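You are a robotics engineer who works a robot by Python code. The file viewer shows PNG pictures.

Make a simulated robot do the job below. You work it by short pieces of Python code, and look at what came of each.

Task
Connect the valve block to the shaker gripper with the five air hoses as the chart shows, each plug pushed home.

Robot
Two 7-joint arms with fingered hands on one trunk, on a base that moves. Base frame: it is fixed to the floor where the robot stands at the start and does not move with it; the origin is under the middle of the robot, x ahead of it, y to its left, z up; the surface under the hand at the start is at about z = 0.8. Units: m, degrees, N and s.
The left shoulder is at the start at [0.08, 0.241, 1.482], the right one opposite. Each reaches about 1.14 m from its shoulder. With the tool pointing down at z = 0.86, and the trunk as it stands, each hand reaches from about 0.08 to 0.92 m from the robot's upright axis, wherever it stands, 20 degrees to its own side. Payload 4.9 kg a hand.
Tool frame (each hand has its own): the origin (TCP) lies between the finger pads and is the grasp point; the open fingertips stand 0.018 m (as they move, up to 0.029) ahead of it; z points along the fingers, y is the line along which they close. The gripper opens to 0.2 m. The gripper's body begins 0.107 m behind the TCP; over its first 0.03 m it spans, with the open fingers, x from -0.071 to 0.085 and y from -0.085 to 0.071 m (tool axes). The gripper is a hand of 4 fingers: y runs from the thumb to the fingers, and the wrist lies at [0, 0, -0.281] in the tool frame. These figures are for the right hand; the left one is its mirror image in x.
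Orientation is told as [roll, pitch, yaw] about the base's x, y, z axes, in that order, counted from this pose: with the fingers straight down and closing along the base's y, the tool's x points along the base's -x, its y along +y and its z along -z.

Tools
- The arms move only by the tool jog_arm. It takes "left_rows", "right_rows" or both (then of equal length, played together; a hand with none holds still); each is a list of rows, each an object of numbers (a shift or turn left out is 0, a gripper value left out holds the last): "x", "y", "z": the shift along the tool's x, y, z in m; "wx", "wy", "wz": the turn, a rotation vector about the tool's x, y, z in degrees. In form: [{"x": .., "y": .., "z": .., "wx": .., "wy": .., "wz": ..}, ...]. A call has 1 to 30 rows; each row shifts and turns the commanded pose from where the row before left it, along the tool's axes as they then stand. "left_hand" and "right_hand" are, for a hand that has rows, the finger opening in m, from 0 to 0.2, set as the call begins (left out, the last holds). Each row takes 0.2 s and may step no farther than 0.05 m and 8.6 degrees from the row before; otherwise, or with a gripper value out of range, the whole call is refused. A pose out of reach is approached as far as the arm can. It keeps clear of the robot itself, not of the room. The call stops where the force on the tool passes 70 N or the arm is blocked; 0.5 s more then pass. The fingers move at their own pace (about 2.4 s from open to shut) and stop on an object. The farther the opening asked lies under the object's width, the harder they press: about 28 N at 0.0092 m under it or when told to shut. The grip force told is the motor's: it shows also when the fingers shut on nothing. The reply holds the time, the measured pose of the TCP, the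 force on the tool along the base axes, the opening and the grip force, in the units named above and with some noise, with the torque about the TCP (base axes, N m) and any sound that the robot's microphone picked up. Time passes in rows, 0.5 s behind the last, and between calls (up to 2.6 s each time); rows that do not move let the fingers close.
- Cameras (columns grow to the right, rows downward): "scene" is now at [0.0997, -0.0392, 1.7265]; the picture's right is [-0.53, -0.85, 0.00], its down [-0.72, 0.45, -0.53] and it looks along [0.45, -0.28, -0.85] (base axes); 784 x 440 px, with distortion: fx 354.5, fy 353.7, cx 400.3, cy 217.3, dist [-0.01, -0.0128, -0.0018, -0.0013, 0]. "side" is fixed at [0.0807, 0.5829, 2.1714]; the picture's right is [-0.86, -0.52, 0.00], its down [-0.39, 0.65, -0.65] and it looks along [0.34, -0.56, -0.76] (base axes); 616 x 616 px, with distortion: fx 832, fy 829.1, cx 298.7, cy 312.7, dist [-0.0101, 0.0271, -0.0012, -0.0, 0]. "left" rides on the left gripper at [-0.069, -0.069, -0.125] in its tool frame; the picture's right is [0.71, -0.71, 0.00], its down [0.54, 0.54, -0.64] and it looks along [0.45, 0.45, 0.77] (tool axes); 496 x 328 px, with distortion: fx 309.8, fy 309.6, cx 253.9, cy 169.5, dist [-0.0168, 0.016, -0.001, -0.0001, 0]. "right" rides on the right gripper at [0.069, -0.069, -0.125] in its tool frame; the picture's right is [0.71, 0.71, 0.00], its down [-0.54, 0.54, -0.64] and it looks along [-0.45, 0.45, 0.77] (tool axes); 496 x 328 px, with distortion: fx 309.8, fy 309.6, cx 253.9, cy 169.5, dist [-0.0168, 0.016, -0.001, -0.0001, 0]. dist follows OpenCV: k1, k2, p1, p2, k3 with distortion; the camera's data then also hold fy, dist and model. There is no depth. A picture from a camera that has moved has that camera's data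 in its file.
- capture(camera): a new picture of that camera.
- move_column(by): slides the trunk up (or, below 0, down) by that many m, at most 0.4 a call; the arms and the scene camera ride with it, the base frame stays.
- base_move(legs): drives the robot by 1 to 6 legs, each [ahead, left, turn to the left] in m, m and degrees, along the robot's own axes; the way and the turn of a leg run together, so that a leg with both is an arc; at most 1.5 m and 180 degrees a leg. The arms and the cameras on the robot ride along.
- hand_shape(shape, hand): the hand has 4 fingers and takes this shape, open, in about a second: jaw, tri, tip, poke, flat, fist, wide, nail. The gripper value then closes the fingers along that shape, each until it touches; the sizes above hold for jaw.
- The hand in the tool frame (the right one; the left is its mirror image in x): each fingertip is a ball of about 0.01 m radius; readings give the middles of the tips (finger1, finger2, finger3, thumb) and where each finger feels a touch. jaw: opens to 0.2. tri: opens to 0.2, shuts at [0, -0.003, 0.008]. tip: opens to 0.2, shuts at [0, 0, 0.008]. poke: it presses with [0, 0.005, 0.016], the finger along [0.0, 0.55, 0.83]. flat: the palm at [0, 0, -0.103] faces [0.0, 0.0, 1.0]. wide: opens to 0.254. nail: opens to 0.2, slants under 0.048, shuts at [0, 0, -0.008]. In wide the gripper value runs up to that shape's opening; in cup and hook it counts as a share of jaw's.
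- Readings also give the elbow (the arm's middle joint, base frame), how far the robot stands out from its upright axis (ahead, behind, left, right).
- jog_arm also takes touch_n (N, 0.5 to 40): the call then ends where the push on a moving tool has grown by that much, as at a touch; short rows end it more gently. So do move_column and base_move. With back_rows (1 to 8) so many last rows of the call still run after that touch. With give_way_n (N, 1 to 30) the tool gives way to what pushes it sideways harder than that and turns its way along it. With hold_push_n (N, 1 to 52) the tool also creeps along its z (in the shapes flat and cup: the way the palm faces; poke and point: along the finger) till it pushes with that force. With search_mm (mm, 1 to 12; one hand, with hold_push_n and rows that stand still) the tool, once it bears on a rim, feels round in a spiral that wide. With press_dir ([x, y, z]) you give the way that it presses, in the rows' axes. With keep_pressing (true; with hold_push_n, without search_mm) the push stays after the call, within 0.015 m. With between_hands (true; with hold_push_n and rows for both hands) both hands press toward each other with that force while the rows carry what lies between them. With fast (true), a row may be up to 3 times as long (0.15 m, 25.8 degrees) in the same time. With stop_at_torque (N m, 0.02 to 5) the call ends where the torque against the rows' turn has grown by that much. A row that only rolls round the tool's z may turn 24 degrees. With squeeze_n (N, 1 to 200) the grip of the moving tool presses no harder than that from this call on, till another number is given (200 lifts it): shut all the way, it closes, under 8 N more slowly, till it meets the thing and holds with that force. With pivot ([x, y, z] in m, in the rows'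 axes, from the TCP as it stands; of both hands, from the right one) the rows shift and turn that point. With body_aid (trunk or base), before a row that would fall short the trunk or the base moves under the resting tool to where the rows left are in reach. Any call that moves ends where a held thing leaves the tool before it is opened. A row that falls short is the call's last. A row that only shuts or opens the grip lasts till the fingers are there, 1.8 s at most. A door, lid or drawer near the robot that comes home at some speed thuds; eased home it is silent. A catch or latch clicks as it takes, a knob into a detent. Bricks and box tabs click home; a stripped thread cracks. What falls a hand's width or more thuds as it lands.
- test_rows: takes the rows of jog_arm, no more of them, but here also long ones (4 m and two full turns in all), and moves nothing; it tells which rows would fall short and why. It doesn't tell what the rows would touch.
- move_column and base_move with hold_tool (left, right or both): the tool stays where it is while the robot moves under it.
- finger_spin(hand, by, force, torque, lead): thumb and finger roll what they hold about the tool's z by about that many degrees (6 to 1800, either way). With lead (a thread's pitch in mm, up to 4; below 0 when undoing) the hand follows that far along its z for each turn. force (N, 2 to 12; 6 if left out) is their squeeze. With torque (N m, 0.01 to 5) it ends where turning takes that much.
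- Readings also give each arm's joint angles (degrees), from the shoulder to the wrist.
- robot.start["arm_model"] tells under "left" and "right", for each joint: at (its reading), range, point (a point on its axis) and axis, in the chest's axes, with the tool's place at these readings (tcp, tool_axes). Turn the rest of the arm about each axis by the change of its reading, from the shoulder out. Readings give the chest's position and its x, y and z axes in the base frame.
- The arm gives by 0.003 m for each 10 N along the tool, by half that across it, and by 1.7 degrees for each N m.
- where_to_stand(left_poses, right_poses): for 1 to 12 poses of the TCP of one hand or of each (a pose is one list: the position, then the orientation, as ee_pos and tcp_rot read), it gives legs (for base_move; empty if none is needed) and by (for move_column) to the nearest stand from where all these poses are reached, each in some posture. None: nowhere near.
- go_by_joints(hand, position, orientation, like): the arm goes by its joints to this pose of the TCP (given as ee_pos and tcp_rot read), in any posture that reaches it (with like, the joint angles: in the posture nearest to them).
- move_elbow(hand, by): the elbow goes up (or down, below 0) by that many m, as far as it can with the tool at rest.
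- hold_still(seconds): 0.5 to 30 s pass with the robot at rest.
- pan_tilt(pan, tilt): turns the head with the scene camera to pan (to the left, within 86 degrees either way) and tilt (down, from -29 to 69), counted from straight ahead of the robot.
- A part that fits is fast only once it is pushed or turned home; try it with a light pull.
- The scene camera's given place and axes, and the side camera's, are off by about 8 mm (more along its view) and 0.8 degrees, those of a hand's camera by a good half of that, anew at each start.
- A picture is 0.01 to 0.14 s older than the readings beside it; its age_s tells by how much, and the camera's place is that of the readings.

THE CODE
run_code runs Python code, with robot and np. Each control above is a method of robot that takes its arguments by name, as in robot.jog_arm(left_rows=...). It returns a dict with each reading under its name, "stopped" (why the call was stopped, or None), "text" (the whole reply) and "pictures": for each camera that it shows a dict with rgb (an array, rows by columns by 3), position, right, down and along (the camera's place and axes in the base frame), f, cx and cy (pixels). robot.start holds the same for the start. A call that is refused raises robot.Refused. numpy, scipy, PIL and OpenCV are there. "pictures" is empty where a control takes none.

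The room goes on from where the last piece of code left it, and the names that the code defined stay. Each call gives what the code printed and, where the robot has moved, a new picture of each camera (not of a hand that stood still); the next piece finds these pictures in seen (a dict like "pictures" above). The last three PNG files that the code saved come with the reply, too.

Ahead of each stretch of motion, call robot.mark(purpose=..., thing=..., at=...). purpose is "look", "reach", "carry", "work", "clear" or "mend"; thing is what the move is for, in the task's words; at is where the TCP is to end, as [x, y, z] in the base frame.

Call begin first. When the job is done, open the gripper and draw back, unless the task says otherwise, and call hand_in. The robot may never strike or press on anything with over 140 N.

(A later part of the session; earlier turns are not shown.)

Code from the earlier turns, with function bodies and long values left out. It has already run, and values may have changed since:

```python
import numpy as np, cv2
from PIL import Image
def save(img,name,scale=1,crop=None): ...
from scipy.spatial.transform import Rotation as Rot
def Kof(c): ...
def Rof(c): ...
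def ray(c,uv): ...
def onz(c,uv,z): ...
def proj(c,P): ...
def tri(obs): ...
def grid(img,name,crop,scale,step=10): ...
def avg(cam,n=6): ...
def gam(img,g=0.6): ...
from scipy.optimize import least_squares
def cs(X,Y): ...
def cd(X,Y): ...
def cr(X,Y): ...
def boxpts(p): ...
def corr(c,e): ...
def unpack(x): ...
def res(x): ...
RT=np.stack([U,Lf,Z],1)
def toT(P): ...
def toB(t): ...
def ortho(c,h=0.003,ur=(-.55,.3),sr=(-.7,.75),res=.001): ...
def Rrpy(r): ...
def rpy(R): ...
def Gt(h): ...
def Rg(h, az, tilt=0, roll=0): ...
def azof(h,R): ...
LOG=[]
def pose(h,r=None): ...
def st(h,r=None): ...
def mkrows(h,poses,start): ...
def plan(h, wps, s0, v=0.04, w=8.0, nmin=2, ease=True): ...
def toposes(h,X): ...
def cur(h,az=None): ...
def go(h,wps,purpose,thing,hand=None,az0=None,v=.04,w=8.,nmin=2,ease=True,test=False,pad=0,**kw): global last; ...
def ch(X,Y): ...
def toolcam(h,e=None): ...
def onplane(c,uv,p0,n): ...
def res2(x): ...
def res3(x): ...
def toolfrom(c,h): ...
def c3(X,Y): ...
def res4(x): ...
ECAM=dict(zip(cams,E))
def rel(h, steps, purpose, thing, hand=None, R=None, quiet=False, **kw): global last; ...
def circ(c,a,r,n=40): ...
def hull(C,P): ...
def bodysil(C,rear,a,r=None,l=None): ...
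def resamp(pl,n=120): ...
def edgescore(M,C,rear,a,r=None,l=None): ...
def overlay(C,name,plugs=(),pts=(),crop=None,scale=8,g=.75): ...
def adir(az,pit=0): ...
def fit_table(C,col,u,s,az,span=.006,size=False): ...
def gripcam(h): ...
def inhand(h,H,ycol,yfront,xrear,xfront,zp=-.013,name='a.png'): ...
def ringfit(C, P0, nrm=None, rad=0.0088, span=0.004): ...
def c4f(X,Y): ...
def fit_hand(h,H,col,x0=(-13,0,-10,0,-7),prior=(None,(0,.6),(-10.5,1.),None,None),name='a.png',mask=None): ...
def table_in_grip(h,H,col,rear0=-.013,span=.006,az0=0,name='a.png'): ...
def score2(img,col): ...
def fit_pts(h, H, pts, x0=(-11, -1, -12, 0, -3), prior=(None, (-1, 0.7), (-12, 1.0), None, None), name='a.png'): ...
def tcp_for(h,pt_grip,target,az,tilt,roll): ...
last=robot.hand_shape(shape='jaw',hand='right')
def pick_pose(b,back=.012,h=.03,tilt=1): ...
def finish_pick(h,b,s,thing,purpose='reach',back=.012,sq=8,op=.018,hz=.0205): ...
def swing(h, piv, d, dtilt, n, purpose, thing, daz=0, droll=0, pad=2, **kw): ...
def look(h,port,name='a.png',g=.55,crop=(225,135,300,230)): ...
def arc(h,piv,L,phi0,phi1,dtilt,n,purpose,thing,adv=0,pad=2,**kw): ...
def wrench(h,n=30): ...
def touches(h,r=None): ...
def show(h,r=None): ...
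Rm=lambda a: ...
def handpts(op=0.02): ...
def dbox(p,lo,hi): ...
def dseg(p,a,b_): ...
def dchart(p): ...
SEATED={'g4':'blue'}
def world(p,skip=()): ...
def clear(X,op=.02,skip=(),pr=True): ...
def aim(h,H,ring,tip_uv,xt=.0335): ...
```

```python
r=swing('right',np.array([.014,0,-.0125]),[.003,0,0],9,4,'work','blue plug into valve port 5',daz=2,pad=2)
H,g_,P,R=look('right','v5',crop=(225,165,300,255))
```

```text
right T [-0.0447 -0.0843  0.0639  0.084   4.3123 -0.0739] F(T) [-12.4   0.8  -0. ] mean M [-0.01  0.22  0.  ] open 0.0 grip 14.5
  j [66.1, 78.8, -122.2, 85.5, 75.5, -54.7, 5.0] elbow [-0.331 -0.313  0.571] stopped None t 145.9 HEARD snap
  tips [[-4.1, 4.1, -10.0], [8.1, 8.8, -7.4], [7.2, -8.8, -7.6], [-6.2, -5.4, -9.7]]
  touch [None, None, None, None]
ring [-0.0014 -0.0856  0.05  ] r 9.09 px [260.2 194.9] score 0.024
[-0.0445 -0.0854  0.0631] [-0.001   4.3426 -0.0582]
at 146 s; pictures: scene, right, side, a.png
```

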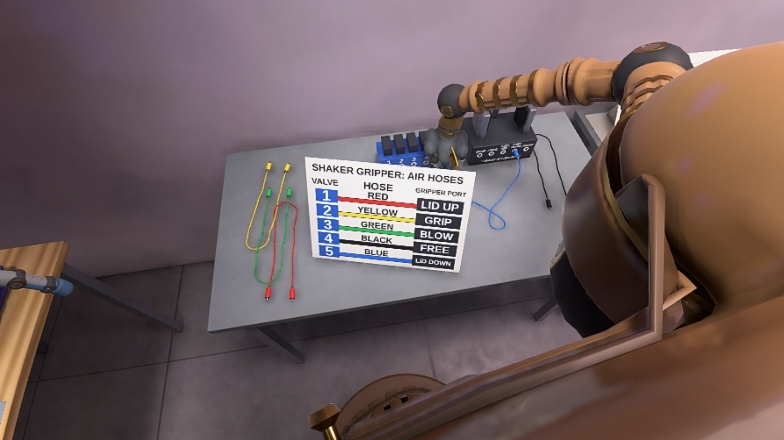

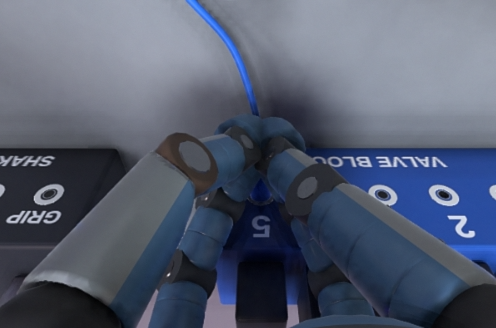

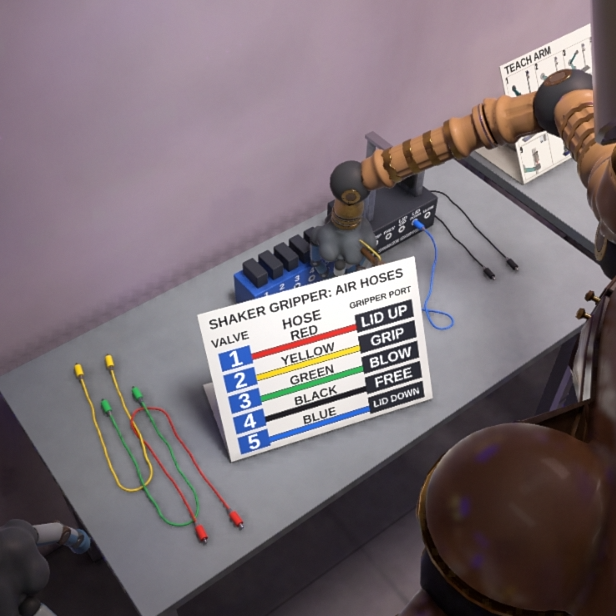

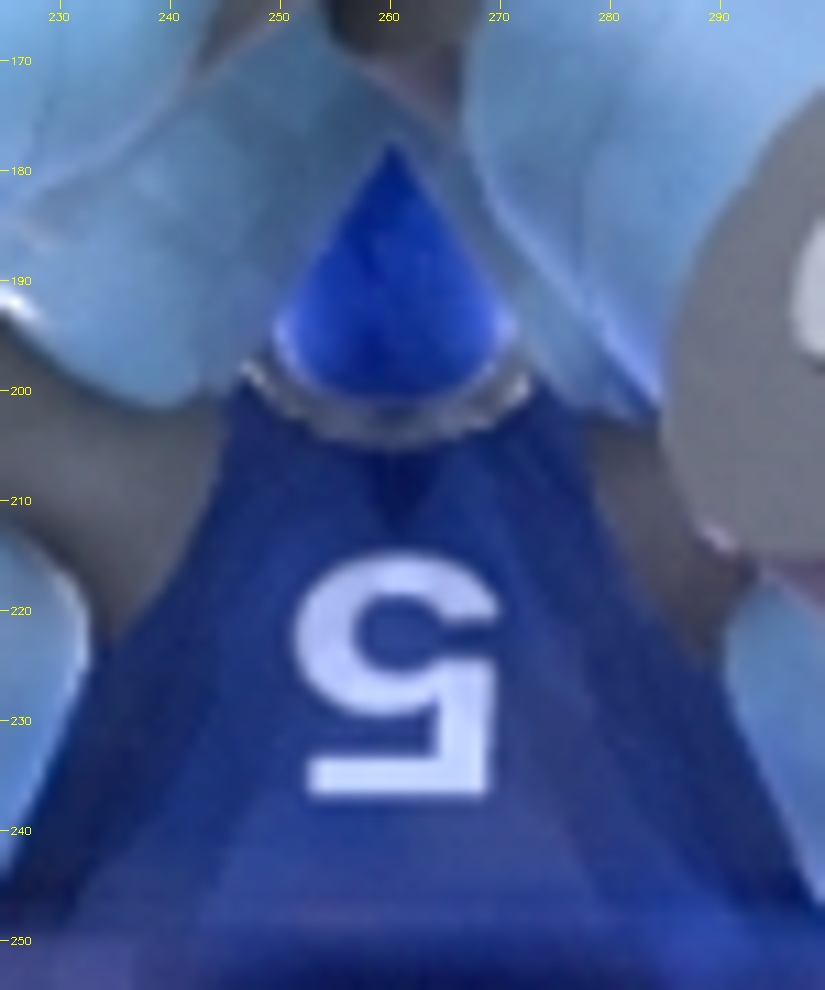

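```python
SEATED['v5']='blue'
r=rel('right',[[-.003,0,0],[-.003,0,0],[-.002,0,0],[0,0,0],[0,0,0]],'work','light pull on the blue plug in valve port 5')
H,g_,P,R=look('right','v5',crop=(225,165,300,255))
for j in robot.start['arm_model']['right']['joints'] if 'joints' in robot.start['arm_model']['right'] else [robot.start['arm_model']['right']]: print(j)
Hs,_=avg('side',8);Cs=corr(Hs,ECAM['side'])
Image.fromarray(gam(ortho(Cs,h=.009,ur=(-.30,.14),sr=(-.60,-.2),res=.0005),.8)).save('b.png')
```

```text
right T [-0.047  -0.0842  0.0645 -0.0873  4.8066 -0.2878] F(T) [-0.3  0.5  0.6] mean M [0.02 0.06 0.06] open 0.0 grip 15.0
  j [66.8, 78.9, -122.4, 86.9, 74.0, -54.3, 6.5] elbow [-0.33  -0.317  0.574] stopped None t 147.0 
  tips [[-2.7, 3.8, -10.6], [9.4, 9.4, -7.6], [7.1, -8.4, -8.5], [-6.2, -5.4, -9.7]]
  touch [None, None, None, None]
ring [-0.0014 -0.0861  0.0515] r 7.97 px [261.8 197.4] score 0.025
[-0.0471 -0.0868  0.0642] [-0.1895  4.9443 -0.0624]
{'at': [69.9, 55.37, -69.63, 105.79, 58.63, -115.37, -67.81], 'range': [[-107.0, 107.0], [-66.0, 124.0], [-147.0, 147.0], [2.0, 147.0], [-164.0, 164.0], [-115.0, 115.0], [-172.0, 172.0]], 'point': [[0.0743, -0.2412, 0.1107], [0.0747, -0.2412, 0.0004], [0.1129, -0.3448, -0.0758], [0.2413, -0.581, -0.2414], [0.3735, -0.5652, -0.2035], [0.6076, -0.4693, -0.0819], [0.608, -0.4693, -0.1519]], 'axis': [[0.0036, 0.0002, -1.0], [-0.9391, -0.3437, -0.0034], [0.2848, -0.7726, -0.5674], [-0.1465, -0.6201, 0.7708], [0.834, 0.3416, 0.4333], [0.3779, -0.9258, 0.0023], [0.0059, -0.0001, -1.0]], 'slides': [False, False, False, False, False, False, False], 'tcp': [0.6092, -0.4693, -0.3626], 'tool_axes': [[-1.0, -0.0003, -0.0059], [-0.0003, 1.0, -0.0001], [0.0059, -0.0001, -1.0]]}
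at 147 s; pictures: scene, side, a.png, b.png
```

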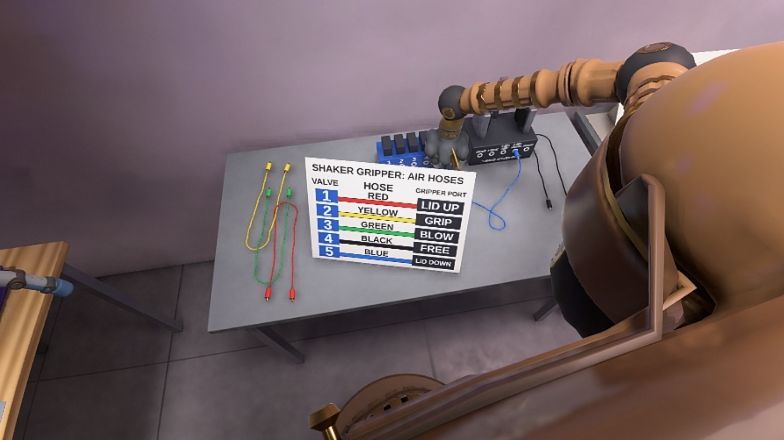

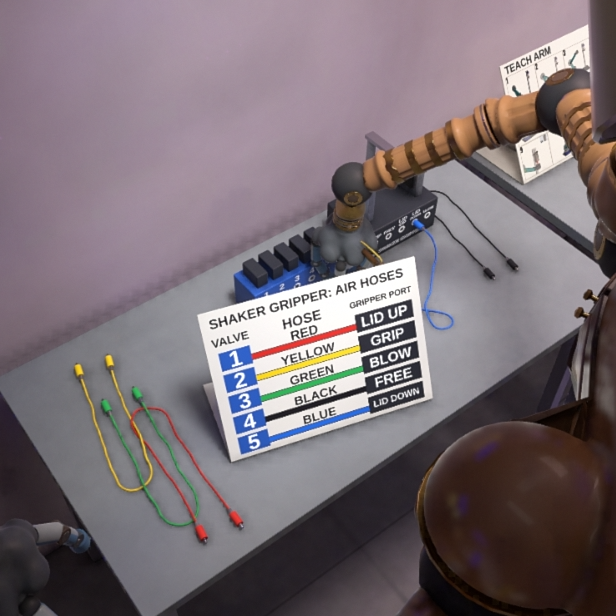

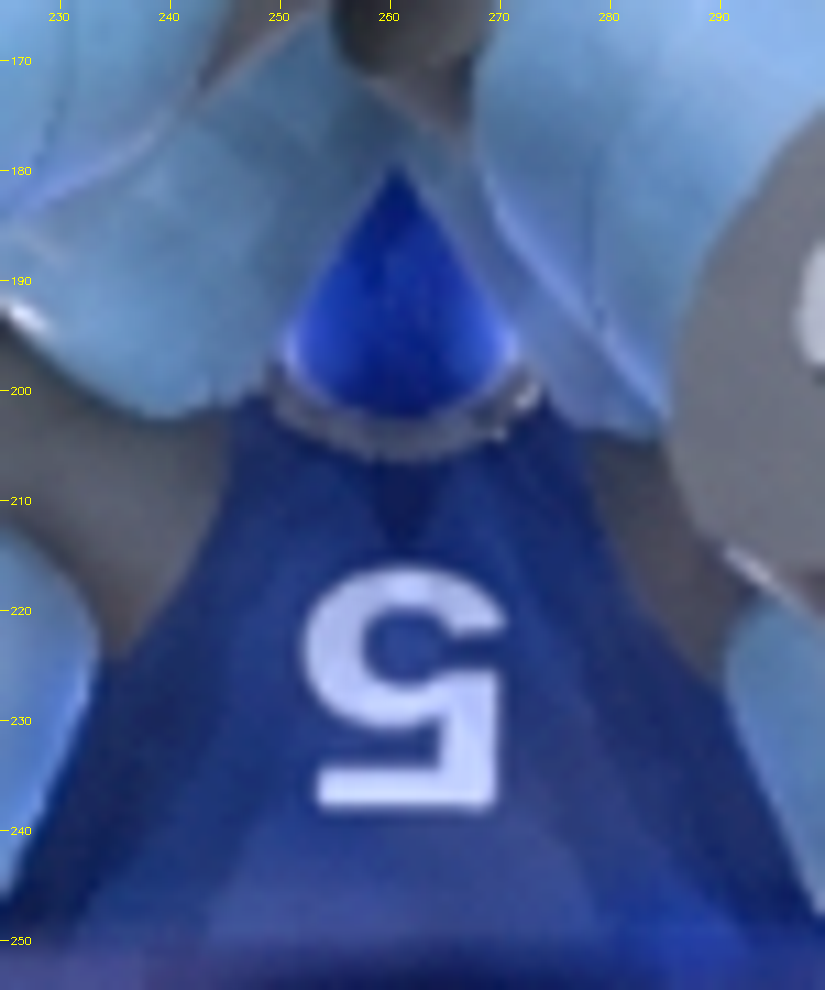

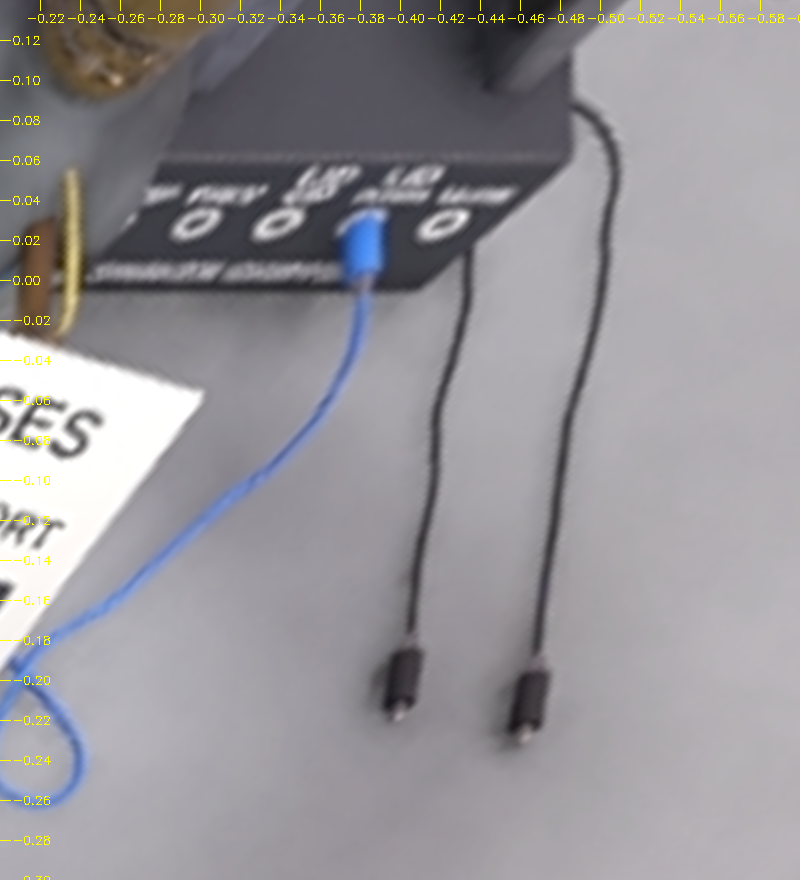

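```python
AM=robot.start['arm_model']
def fk(h,q,chest=None):
    m=AM[h];cp,ca=chest if chest is not None else (np.array(last['chest position']),np.array(last['chest axes']).T)
    R=np.eye(3);t=np.zeros(3);pts=[]
    for i in range(7):
        p=np.array(m['point'][i]);a=np.array(m['axis'][i]);a=a/np.linalg.norm(a);pts.append(cp+ca@(R@p+t))
        Ri=Rot.from_rotvec(a*np.radians(q[i]-m['at'][i])).as_matrix();t=t+R@(p-Ri@p);R=R@Ri
    return cp+ca@(R@np.array(m['tcp'])+t),ca@R@np.array(m['tool_axes']).T,np.array(pts)
q=last['right_joint angles'];p,R_,pts=fk('right',q);P0,R0=pose('right')
print(p-P0,np.degrees(Rot.from_matrix(R_.T@R0).magnitude()));print(np.array([toT(x) for x in pts]).round(3))
def ik(h,x,q0,chest=None,extra=None,wq=.02):
    P=toB(x[:3]);R=Rg(h,*x[3:]);rg=np.array(AM[h]['range']);q0=np.clip(q0,rg[:,0]+2.1,rg[:,1]-2.1)
    def f(q):
        p,R_,pts=fk(h,q,chest);r=[(p-P)*1e3,np.degrees(Rot.from_matrix(R_.T@R).as_rotvec())*2,(q-q0)*wq]
        if extra: r.append(np.atleast_1d(extra(q,pts)))
        return np.concatenate(r)
    o=least_squares(f,q0,bounds=(rg[:,0]+2,rg[:,1]-2));e=o.fun
    return o.x,np.linalg.norm(e[:3]),np.linalg.norm(e[3:6])/2
for az in (130,140,150,160,170):
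    qq,ep,er=ik('right',[-.168,-.408,.02,az,0,0],np.array([95,85,-130,100,70,-50,-150.]),wq=.002);print(az,qq.round(1),round(ep,1),round(er,1),toT(fk('right',qq)[2][3]).round(3))
qq,ep,er=ik('right',[-.168,-.408,.02,170,0,0],np.array([95,85,-130,100,-110,50,0.]),wq=.002);print('flip',qq.round(1),ep,er)
print(go('right',[[-.10,-.2,.15,40,0,0],[-.168,-.408,.06,170,0,0]],'','',v=.05,w=8.5,test=True))
```

```text
[-0.0028 -0.001   0.0015] 0.48209327380116757
[[-0.666 -0.036  0.792]
 [-0.666 -0.036  0.681]
 [-0.572 -0.129  0.655]
 [-0.333 -0.318  0.573]
 [-0.231 -0.264  0.496]
 [-0.075 -0.086  0.346]
 [-0.068 -0.086  0.276]]
130 [  93.2   76.6 -125.5   76.1   83.5  -52.8 -163.6] 0.0 0.0 [-0.496 -0.432  0.554]
140 [  88.6   82.3 -134.6   77.3   90.   -44.7 -170. ] 0.5 1.4 [-0.464 -0.428  0.592]
150 [  83.5   87.5 -143.9   80.8   90.   -35.7 -170. ] 1.9 5.3 [-0.432 -0.416  0.628]
160 [  83.5   88.2 -145.    83.8   81.5  -34.1 -170. ] 3.1 8.7 [-0.432 -0.417  0.633]
170 [  84.5   88.2 -145.    86.5   71.8  -33.8 -170. ] 4.2 12.1 [-0.438 -0.421  0.633]
flip [  93.1   76.8 -125.9   76.1  -96.2   52.5  -23.5] 4.867535203372116e-05 9.164343130352675e-05
31 rows
right hand would fall short: row 19, 20, 21, 22, 23, 24, 25, 26, 27, 28, 29, 30 (row 19: joint 7 at its end (1 is at the shoulder); short by 0.006 m and 4.0 degrees; no clear posture reaches the last pose from here; it does with the base 0.141 m ahead and -0.141 to the left; with body_aid the robot looks for a place from which the rows are in reach)
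right fingertips at the last pose, as now bent (base frame): [[0.78, -0.832, 0.861], [0.772, -0.842, 0.866], [0.764, -0.827, 0.864], [0.777, -0.822, 0.861]]
at 147 s; pictures: scene, side
```

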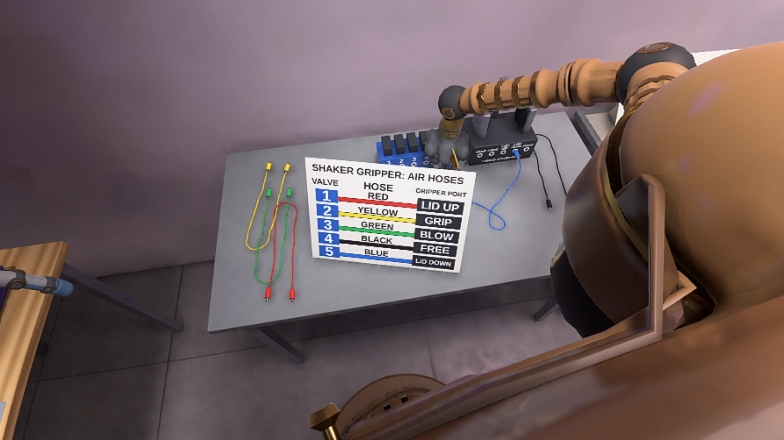

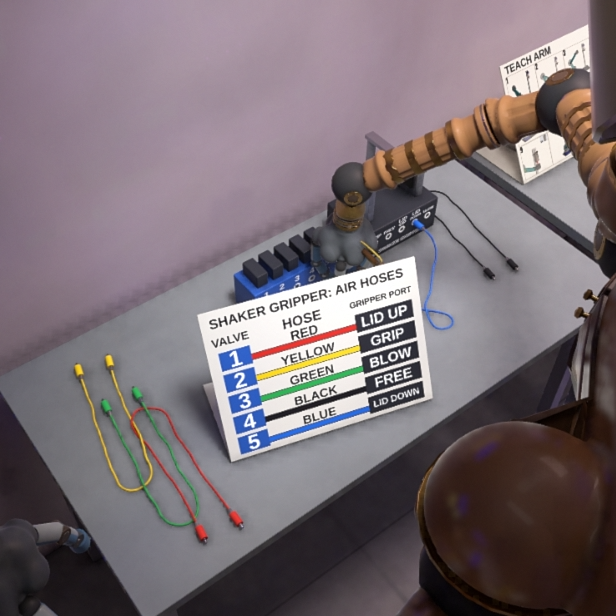

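```python
cp0=np.array(last['chest position']);print(cp0,last['stands out'])
def chest_at(u,s_,psi,dz=0):
    p=toB([u,s_,0]);p[2]=1.482+dz;return p,RT@Rot.from_euler('z',psi,degrees=True).as_matrix()
def armclear(pts):
    T=np.array([toT(x) for x in pts]);P=np.vstack([np.linspace(T[1],T[3],6),np.linspace(T[3],T[5],8)]);r=np.r_[[.065]*6,np.linspace(.06,.04,8)]
    return min((d-r).min() for k,d in world(P).items())
def reach(h,x,ch,azs=None):
    # best over a few elbow seeds; joint 7 follows the unwrapped heading
    best=None;sg=1 if h=='right' else -1
    for q0 in ([60,78,-122,85,75,-54],[30,60,-80,95,40,-60],[10,80,-150,90,110,-50],[0,30,-20,100,0,-50]):
        p,R_,pts=fk(h,q0+[0],ch);a0=azof(h,R_)[0]
        qq,ep,er=ik(h,x,np.array(q0+[0.]),ch,wq=.003,extra=None) if False else (None,0,0)
    return best
def sweep(h,x,ch,qs):
    # walk the elbow round its circle; returns rows of (q, elbow, clearance) for tool pose x with joint 7 free
    out=[];P=toB(x[:3]);R=Rg(h,*x[3:]);rg=np.array(AM[h]['range'],float)
    for j3 in np.arange(-145,146,10):
        def f(y):
            q=np.array([y[0],y[1],j3,y[2],y[3],y[4],0]);p,R_,pts=fk(h,q,ch);return np.r_[(p-P)*1e3,(R_[:,2]-R[:,2])*200]
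        idx=[0,1,3,4,5];o=least_squares(f,np.clip(qs,rg[idx,0]+3,rg[idx,1]-3),bounds=(rg[idx,0]+2,rg[idx,1]-2),max_nfev=30)
        if np.abs(o.fun).max()<1.:
            y=o.x;q=np.array([y[0],y[1],j3,y[2],y[3],y[4],0]);p,R_,pts=fk(h,q,ch);out.append((q,azof(h,R_)[0],toT(pts[3]),armclear(pts)));qs=y
    return out
import time;t0=time.time()
for stand in ((-.75,.25,40,0),(-.75,.35,40,0),(-.75,.35,30,-.08)):
    ch=chest_at(*stand);print('stand',stand,'shoulder',toT(fk('right',[0]*7,ch)[2][1]).round(3))
    for nm,x in (('red',[-.325,.402,.02,180,0,0]),('yellow',[.078,.474,.02,0,0,0]),('g5',[-.043,-.386,.064,0,4,0]),('v1',[-.06,.0745,.064,0,4,0])):
        o=[a for a in sweep('right',x,ch,np.array([40,75,90,75,-54.])) if a[3]>.03 and a[0][2]<40]
        print('  ',nm,[(int(a[0][2]),int(a[1])) for a in o[::3]])
print(time.time()-t0)
```

```text
[ 0.0059 -0.0001  1.4813] [0.707, 0.3, 0.754, 0.702]
stand (-0.75, 0.25, 40, 0) shoulder [-0.538  0.113  0.682]
   red [(-145, 100), (-55, -23), (-25, 1), (5, 10), (35, 20)]
   yellow [(-145, 10), (-115, 16), (-85, 11), (-55, 2), (25, -22)]
   g5 [(-25, -82), (5, -92)]
   v1 [(-145, 36)]
stand (-0.75, 0.35, 40, 0) shoulder [-0.538  0.213  0.682]
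   red [(-145, 87), (-15, -12), (15, 5)]
   yellow [(-145, 13), (-115, 17), (-85, 8), (5, -23), (35, -33)]
   g5 [(-145, -81), (-15, -92), (15, -101)]
   v1 [(-145, 21)]
stand (-0.75, 0.35, 30, -0.08) shoulder [-0.565  0.178  0.602]
   red [(-145, 97), (-45, -22)]
   yellow [(-145, 10), (-115, 17), (-85, 11), (25, -29)]
   g5 [(-145, -72), (-115, -63), (-45, -76), (-15, -87)]
   v1 [(-145, 21), (-115, 6)]
14.139377117156982
at 147 s; pictures: none, as the robot has not moved
```

```python
print(toT([*last['robot x, y, heading'][:2],0]))
for stand in ((-.78,0.0,22),(-.76,0.0,22),(-.76,-.03,22),(-.76,-.06,22),(-.76,-.03,10),(-.76,0,10),(-.76,0,0),(-.80,-.06,22)):
    ch=chest_at(*stand);out=[]
    for x in ([-.168,-.406,.02,171,0,0],[-.178,-.467,.02,171,0,0],[-.28,-.42,.02,160,0,0]):
        qq,ep,er=ik('right',x,np.array([85,80,-128,100,70,-50,-150.]),ch,wq=.01);out.append((qq.round(0).astype(int).tolist(),round(er,1)))
    print(stand,out)
Hc,_=avg('scene',6);Cc=corr(Hc,ECAM['scene'])
a=ortho(Cs,h=.0,ur=(-1.1,.3),sr=(-1.2,1.3),res=.0025);b=ortho(Cc,h=.0,ur=(-1.1,.3),sr=(-1.2,1.3),res=.0025)
Image.fromarray(np.vstack([gam(a,.7),gam(b,.7)])).save('b.png')
```

```text
[-0.8317  0.1578 -0.8   ]
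(-0.78, 0.0, 22) [([83, 85, -140, 98, 74, -42, -170], np.float64(0.0)), ([84, 89, -145, 97, 74, -36, -170], np.float64(3.0)), ([98, 84, -142, 111, 59, -46, -154], np.float64(0.0))]
(-0.76, 0.0, 22) [([88, 83, -137, 101, 69, -46, -170], np.float64(0.0)), ([87, 89, -145, 99, 72, -37, -170], np.float64(2.3)), ([100, 84, -143, 113, 56, -46, -153], np.float64(0.0))]
(-0.76, -0.03, 22) [([86, 82, -137, 102, 67, -48, -165], np.float64(0.0)), ([84, 89, -145, 100, 74, -37, -170], np.float64(0.0)), ([99, 82, -142, 115, 54, -49, -149], np.float64(0.0))]
(-0.76, -0.06, 22) [([84, 81, -136, 104, 65, -49, -161], np.float64(0.0)), ([89, 83, -138, 102, 68, -46, -169], np.float64(0.0)), ([97, 81, -142, 116, 51, -52, -145], np.float64(0.0))]
(-0.76, -0.03, 10) [([71, 78, -132, 98, 69, -52, -167], np.float64(0.0)), ([65, 89, -145, 96, 80, -36, -170], np.float64(0.0)), ([83, 79, -137, 112, 56, -53, -150], np.float64(0.0))]
(-0.76, 0, 10) [([70, 82, -135, 96, 73, -47, -170], np.float64(0.0)), ([68, 89, -145, 95, 78, -36, -170], np.float64(2.0)), ([85, 80, -138, 110, 59, -51, -154], np.float64(0.0))]
(-0.76, 0, 0) [([49, 87, -141, 91, 84, -39, -170], np.float64(0.0)), ([52, 89, -145, 91, 82, -35, -170], np.float64(3.0)), ([72, 77, -133, 106, 61, -54, -156], np.float64(0.0))]
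(-0.8, -0.06, 22) [([81, 80, -134, 98, 70, -50, -166], np.float64(0.0)), ([80, 87, -143, 96, 78, -38, -170], np.float64(0.0)), ([93, 81, -139, 112, 56, -51, -148], np.float64(0.0))]
at 147 s; pictures: b.png
```

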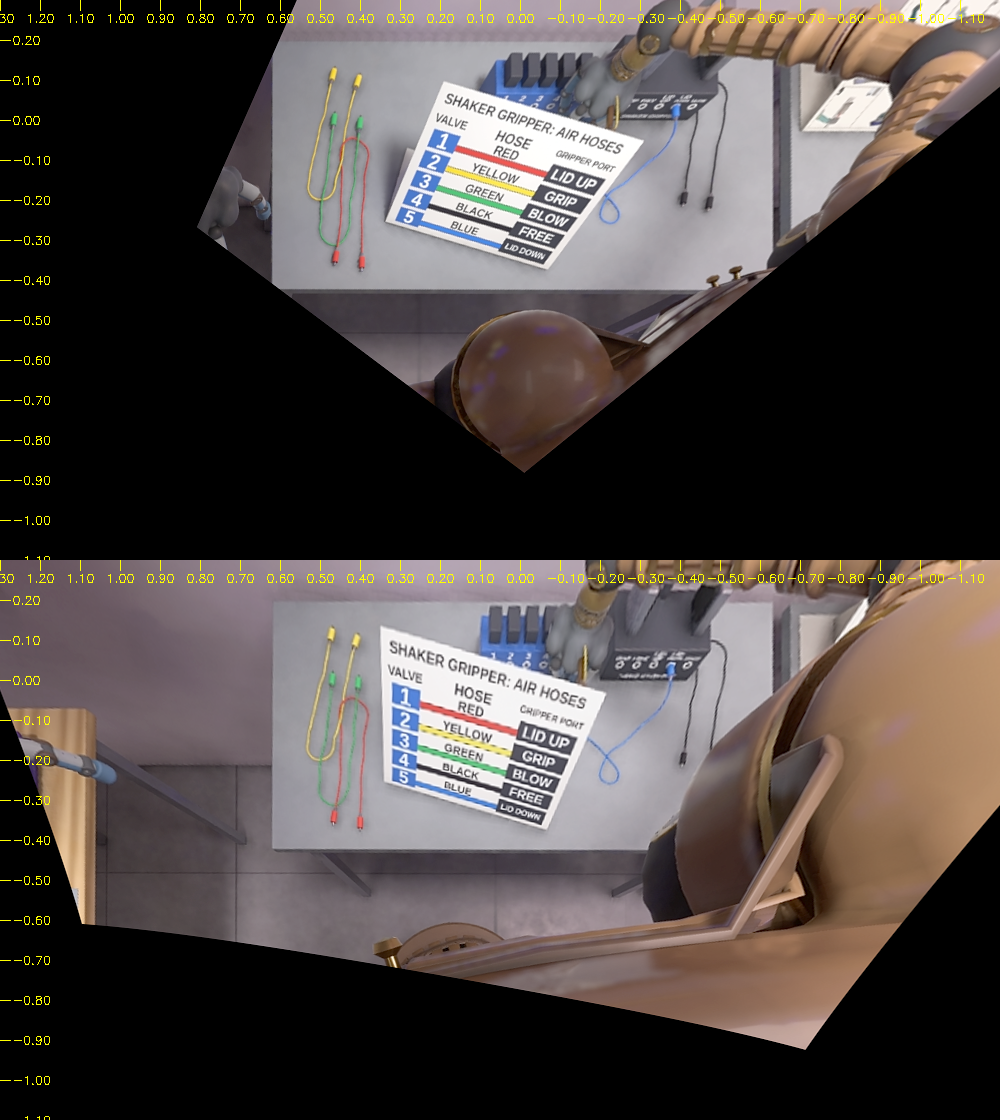

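```python
r=rel('right',[[-.0025,0,0],[0,0,0],[0,0,0]],'work','light pull on the blue plug in valve port 5')
H,g_,P,R=look('right','v5',crop=(225,165,300,255))
s=st('right')
W=[[s[0]-.006,s[1],s[2]+.004,0,4],[-.07,-.095,.10,8,3],[-.13,-.19,.125,70,0],[-.237,-.212,.11,163,0]]
X=plan('right',W,s,v=.04,w=8.4);print(len(X));clear(X[3:],op=.03)
print(go('right',W,'','',v=.04,w=8.4,test=True))
```

```text
right T [ -0.0475  -0.0873   0.0643 -67.641    6.8506   4.2444] F(T) [-0.1  2.2  0.3] mean M [ 0.08 -0.    0.04] open 0.0 grip 14.8
  j [67.0, 79.0, -122.4, 87.0, 74.0, -54.2, 6.3] elbow [-0.335 -0.32   0.572] stopped None t 147.8 
  tips [[-1.9, 5.3, -11.4], [10.5, 8.3, -7.4], [8.9, -7.5, -8.0], [-4.0, -5.7, -10.4]]
  touch [None, None, None, None]
ring [-0.0014 -0.0855  0.0517] r 8.57 px [263.6 196.8] score 0.022
[-0.0468 -0.0874  0.0644] [-0.0646  5.0306 -0.0629]
30
{'valve': (np.float64(-7.8), 'FLmiddle', 0), 'chart': (np.float64(27.3), 'palm', 23), 'v5': (np.float64(-5.2), 'FLdistal', 0)}
30 rows
right hand would fall short: row 20, 21, 22, 23, 24, 25, 26, 27, 28, 29, 30 (row 20: joint 7 at its end (1 is at the shoulder); short by 0.003 m and 3.0 degrees; another posture of the arm reaches the last pose; with body_aid the robot looks for a place from which the rows are in reach)
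right fingertips at the last pose, as now bent (base frame): [[0.594, -0.744, 0.913], [0.585, -0.752, 0.917], [0.578, -0.737, 0.917], [0.592, -0.733, 0.914]]
at 148 s; pictures: scene, side, a.png
```

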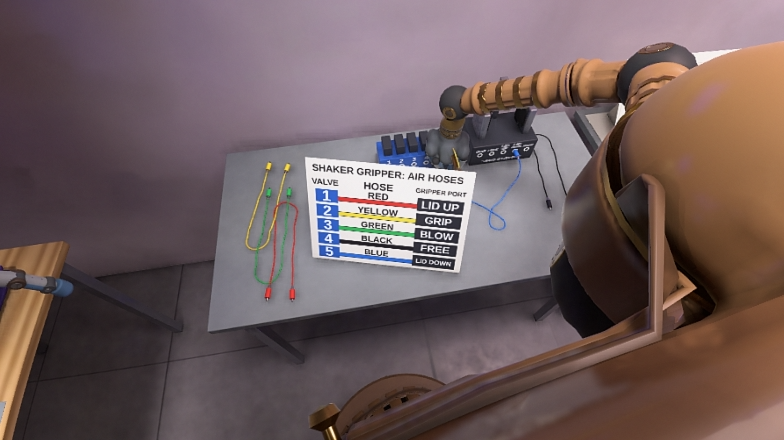

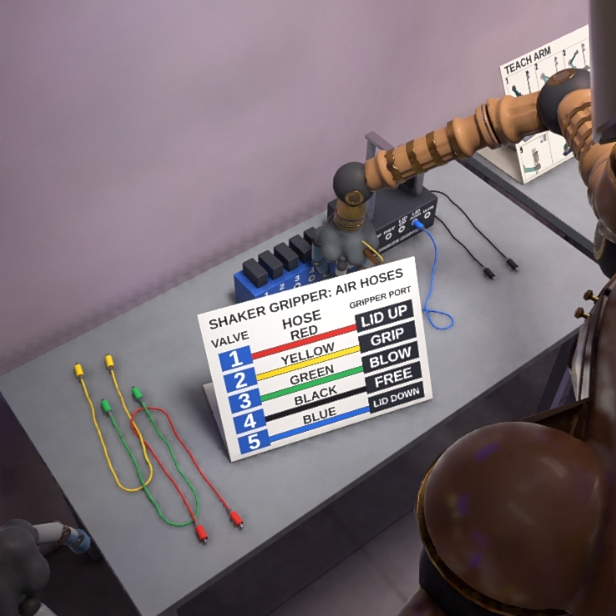

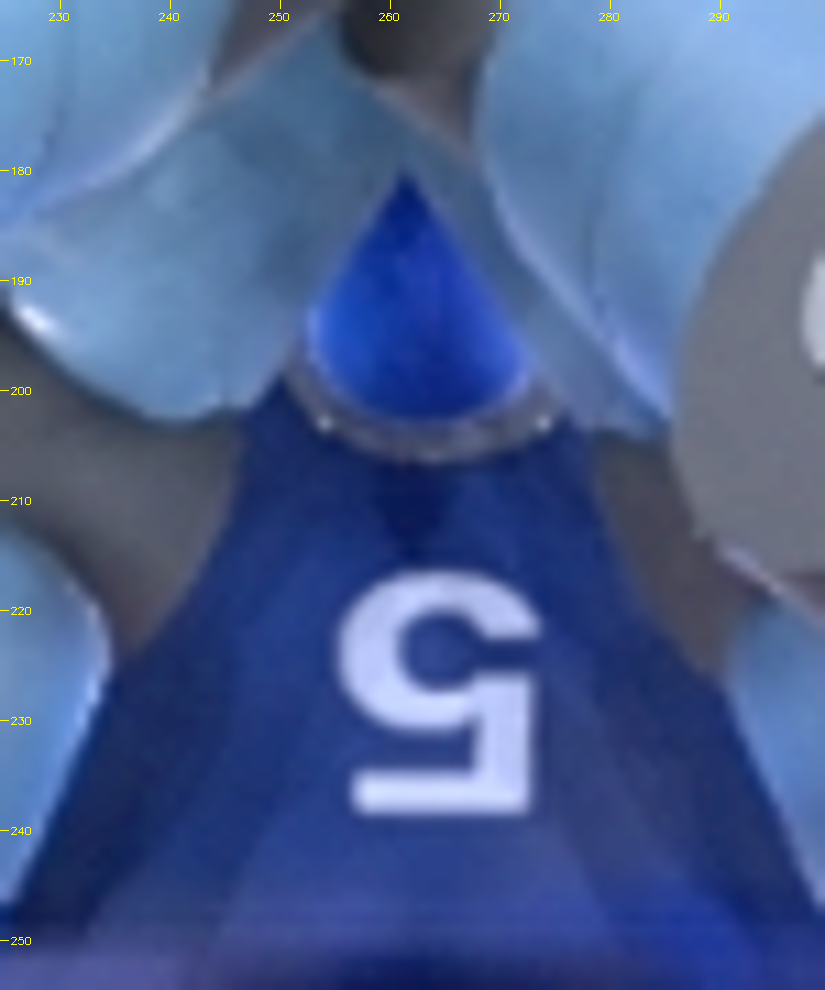

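```python
import types,dis
fn=[v for v in list(globals().values()) if isinstance(v,types.FunctionType) and v.__globals__ is globals()]
def gl(co):
    o={i.argval for i in dis.get_instructions(co) if i.opname=='LOAD_GLOBAL'}
    for k in co.co_consts:
        if isinstance(k,types.CodeType): o|=gl(k)
    return o
used={}
for f_ in fn:
    for n_ in gl(f_.__code__):
        if n_ in globals() and not callable(globals()[n_]) and not isinstance(globals()[n_],types.ModuleType): used.setdefault(n_,[]).append(f_.__name__)
print(used)
```

```text
{'robot': ['avg', 'go', 'rel', 'wrench'], 'free': ['unpack'], 'keys': ['unpack'], 'flat': ['unpack'], 'cams': ['res'], 'A0': ['res', 'toolcam'], 'OBS': ['res', 'res2'], 'O': ['toT', 'toB'], 'RT': ['toT', 'toB', 'Rg', 'azof', 'show', 'fit_table', 'table_in_grip', 'chest_at'], 'R0': ['Rrpy', 'rpy'], 'ZT': ['Gt'], 'FW': ['Gt'], 'last': ['pose', 'show', 'go', 'rel', 'touches', 'fk'], 'S': ['show', 'toolcam'], 'LOG': ['go', 'rel'], 'WT': ['res2'], 'SYM': ['res2'], 'VIEWS': ['res2'], 'tips1': ['res3', 'res4'], 'TAN': ['res3', 'res4'], 'ch': ['res3', 'res4'], 'NOM': ['toolfrom'], 'ztouch': ['res4'], 'PR': ['bodysil', 'fit_table', 'inhand', 'table_in_grip'], 'PL': ['bodysil', 'overlay', 'fit_table', 'inhand', 'fit_hand', 'fit_pts'], 'SR': ['overlay'], 'SL': ['overlay', 'inhand', 'fit_hand', 'fit_pts'], 'ZTAB': ['fit_table', 'table_in_grip'], 'ECAM': ['gripcam', 'table_in_grip', 'look'], 'GC': ['inhand', 'fit_hand', 'fit_pts', 'aim'], 'U': ['ringfit', 'wrench'], 'Z': ['ringfit', 'wrench'], 'Q': ['look', 'world'], 'Lf': ['wrench'], 'Lc': ['dchart'], 'e2': ['dchart'], 'e3': ['dchart'], 'c1': ['dchart'], 'c0': ['dchart'], 'e1': ['dchart'], 'SEATED': ['world'], 'AM': ['fk', 'ik', 'sweep']}
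at 148 s; pictures: none, as the robot has not moved
```

```python
R0=np.diag([-1.,1,-1]); print(st('right'),azof('right',toolfrom(H,'right')[1]))
_CONST={k:globals()[k] for k in ['O','RT','R0','ZT','FW','S','NOM','PR','PL','SR','SL','ZTAB','U','Z','Q','Lf','Lc','e1','e2','e3','c0','c1','AM','A0','Rm','ECAM','GC']}
_rel,_go=rel,go
def _chk():
    bad=[k for k,v in _CONST.items() if globals()[k] is not v]
    assert not bad,bad
def rel(*a,**k): _chk();return _rel(*a,**k)
def go(*a,**k): _chk();return _go(*a,**k)
assert abs(st('right')[3])<1
r=rel('right',[[-.002,.002,0],[0,0,0],[0,0,0]],'work','light pull on the blue plug in valve port 5')
H,g_,P,R=look('right','v5',crop=(225,165,300,255))
s=st('right')
W=[[s[0]-.006,s[1],s[2]+.004,0,4],[-.07,-.095,.10,8,3],[-.13,-.19,.125,70,0],[-.237,-.212,.11,163,0]]
X=plan('right',W,s,v=.04,w=8.4);print(len(X));clear(X[1:],op=.03)
print(go('right',W,'','',v=.04,w=8.4,test=True))
print(go('right',[[-.10,-.2,.15,40,0,0],[-.168,-.408,.06,170,0,0]],'','',v=.05,w=8.5,test=True))
```

```text
[-0.0475 -0.0873  0.0643 -0.0868  4.9481 -0.1464] [-0.0646  5.0306 -0.0629]
right T [-0.0475 -0.0874  0.0641 -0.0804  5.0893 -0.1469] F(T) [ 3.1  1.7 -0.2] mean M [ 0.01 -0.01  0.07] open 0.0 grip 15.0
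  j [67.2, 79.0, -122.5, 87.5, 73.6, -54.2, 6.6] elbow [-0.336 -0.321  0.574] stopped None t 148.5 
  tips [[-1.9, 5.3, -11.4], [10.3, 8.6, -8.8], [8.9, -7.5, -8.0], [-4.0, -5.7, -10.4]]
  touch [None, None, None, None]
ring [-0.0014 -0.0862  0.0515] r 8.61 px [263.5 197.3] score 0.024
[-0.0483 -0.0881  0.065 ] [-0.155   5.1957 -0.1014]
22
{'valve': (np.float64(32.2), 'FRdistal', 0), 'chart': (np.float64(27.2), 'palm', 17), 'v5': (np.float64(36.4), 'FLdistal', 0)}
22 rows
every row is in reach
right fingertips at the last pose, as now bent (base frame): [[0.408, -0.567, 0.898], [0.396, -0.563, 0.901], [0.407, -0.55, 0.901], [0.417, -0.561, 0.899]]
23 rows
right hand would fall short: row 19, 20, 21, 22, 23 (row 19: joint 7 at its end (1 is at the shoulder); short by 0.004 m and 2.0 degrees; another posture of the arm reaches the last pose; with body_aid the robot looks for a place from which the rows are in reach)
right fingertips at the last pose, as now bent (base frame): [[0.399, -0.775, 0.848], [0.386, -0.772, 0.851], [0.397, -0.758, 0.851], [0.407, -0.768, 0.849]]
at 149 s; pictures: scene, side, a.png
```

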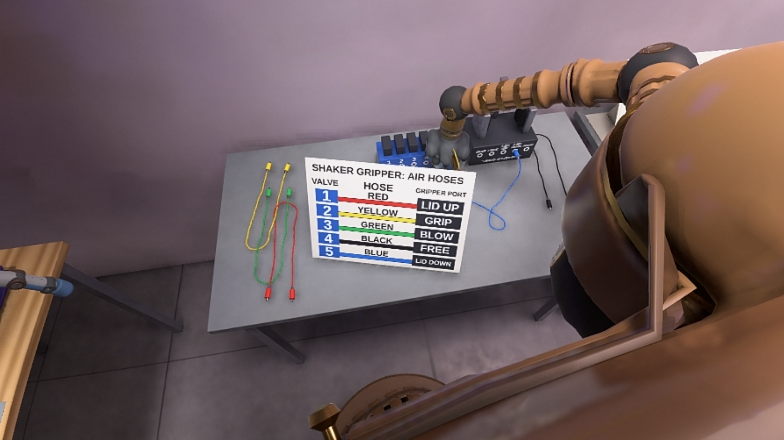

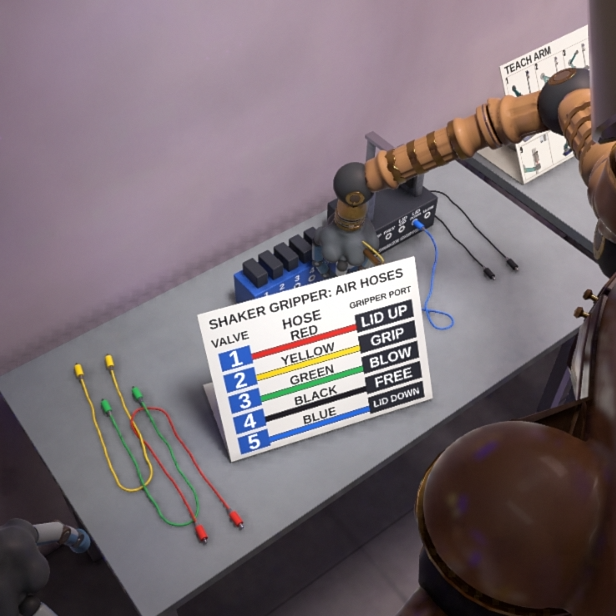

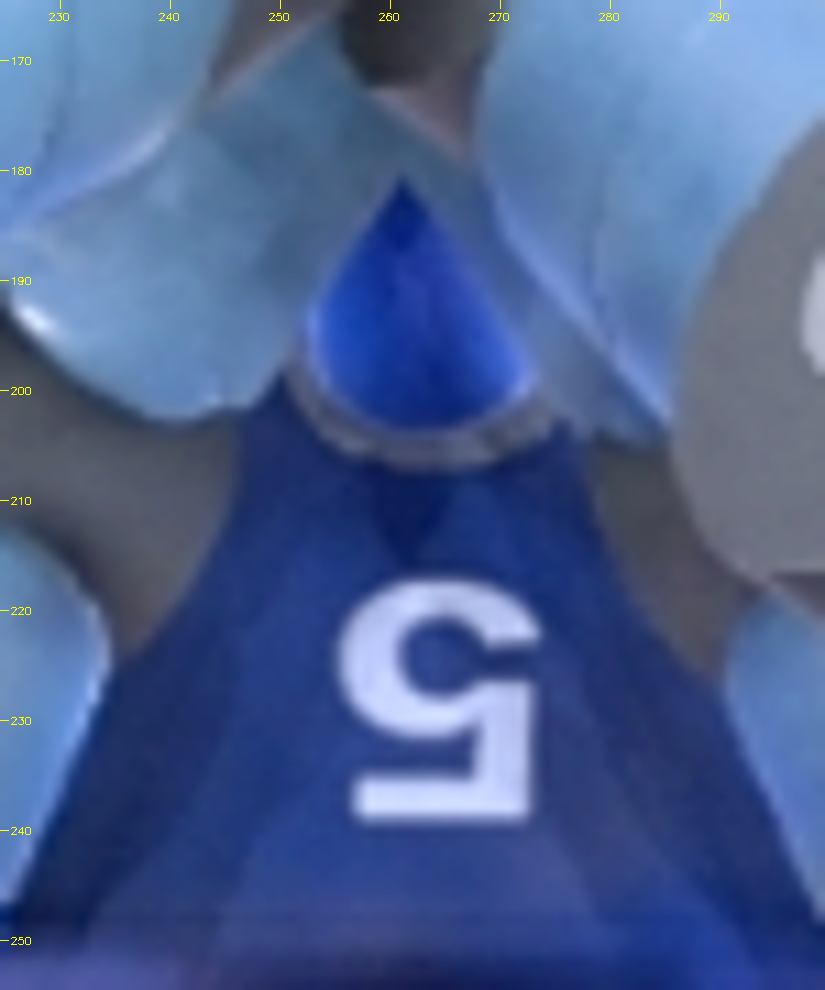

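```python
def runX(h,X,purpose,thing,hand=None,test=False,**kw):
    global last
    _chk();rows=mkrows(h,toposes(h,np.array(X)),pose(h))
    rows=[{k:(0. if abs(v)<1e-9 else v) for k,v in r_.items()} for r_ in rows]
    if test: return robot.test_rows(**{h+'_rows':rows[:30]})['text']
    robot.mark(purpose=purpose,thing=thing,at=[float(a) for a in toB(X[-1][:3])])
    for i in range(0,len(rows),30):
        a={h+'_rows':rows[i:i+30]};a.update(kw)
        if hand is not None and i==0: a[h+'_hand']=hand
        last=robot.jog_arm(**a);LOG.append(last)
        if last['stopped']: break
    show(h);return last
def letgo(h,W,v=.04,w=8.4):
    # rows that open, ease back and up off a seated plug, then run on through W
    s=st(h);X=[s+[-.0005,0,0,0,0,0],s+[-.0015,0,0,0,0,0],s+[-.004,0,.002,0,0,0],s+[-.008,0,.012,0,1,0]]
    return np.vstack([X,plan(h,W,X[-1],v,w)])
X=letgo('right',[[-.07,-.095,.10,8,3],[-.13,-.195,.125,70,0],[-.237,-.212,.10,163,0]]);clear(X,op=.024);print(len(X),runX('right',X,'','',test=True))
r=runX('right',X,'clear','blue plug in valve port 5',hand=.024)
```

```text
{'valve': (np.float64(5.2), 'FLmiddle', 0), 'chart': (np.float64(29.1), 'palm', 22), 'v5': (np.float64(5.3), 'FLdistal', 0)}
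26 every row is in reach
right fingertips at the last pose, as now bent (base frame): [[0.409, -0.567, 0.888], [0.396, -0.562, 0.891], [0.408, -0.55, 0.891], [0.417, -0.561, 0.889]]
right T [ -0.24    -0.211    0.0969 162.7006   0.2828  -0.1414] F(T) [ 0.6 -0.1 -0.7]  M [-0.    0.01  0.04] open 0.024 grip 0.0
  j [86.3, 92.6, -135.9, 112.5, 71.6, -47.0, -153.4] elbow [-0.446 -0.428  0.67 ] stopped None t 154.7 
  tips [[-15.1, 15.2, -8.8], [15.3, 15.4, -7.7], [16.4, -16.0, -7.4], [-15.9, -15.8, -8.0]]
  touch [None, None, None, None]
at 155 s; pictures: scene, right, side
```

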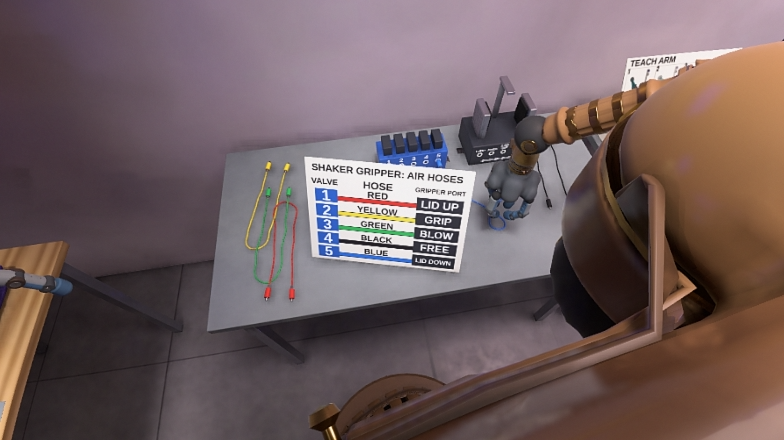

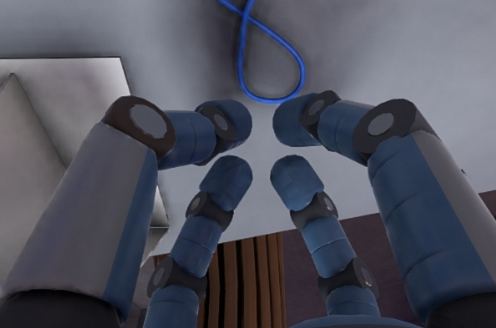

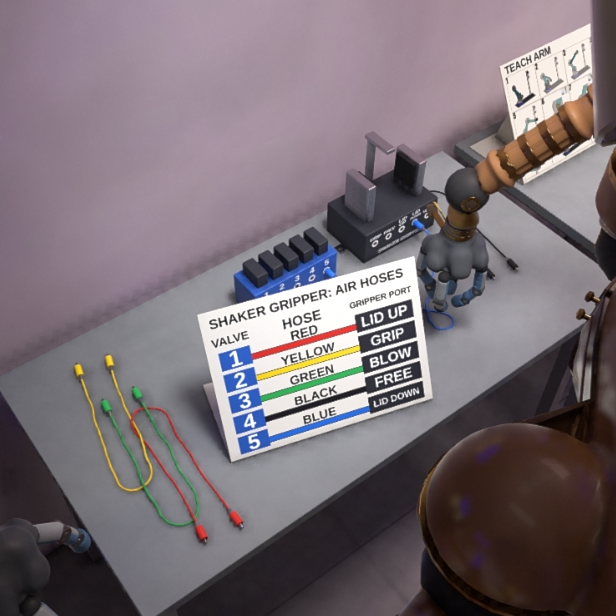

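```python
bk=fit_table(Cs,'black',-.185,-.402,171,span=.004)
robot.mark(purpose='reach',thing='black plug for FREE',at=[float(a) for a in toB([-.171,-.409,.097])])
last=robot.base_move(legs=[[-.01,-.21,0]]);LOG.append(last);show('right');print(last['robot x, y, heading'],toT([*last['robot x, y, heading'][:2],0]))
H,_=avg('right',6);C=corr(H,ECAM['right']);grid(gam(H['rgb'],.7),'a.png',(130,0,400,260),3)
```

```text
plug rear u,s,az [-186.59 -402.81  171.25] score 0.178
right T [ -0.1742  -0.4141   0.0984 162.2003   0.2121  -0.0707] F(T) [ 0.7 -0.8 -0.1]  M [-0.01 -0.04  0.  ] open 0.024 grip 0.1
  j [86.4, 92.7, -135.8, 112.5, 71.8, -47.0, -153.4] elbow [-0.384 -0.629  0.673] stopped None t 157.0 
  tips [[-15.1, 15.2, -8.8], [15.3, 15.4, -7.7], [16.4, -16.0, -7.4], [-15.9, -15.8, -8.0]]
  touch [None, None, None, None]
[-0.0099, -0.2118, -0.4] [-0.7607 -0.0429 -0.8   ]
at 157 s; pictures: scene, right, left, side, a.png
```

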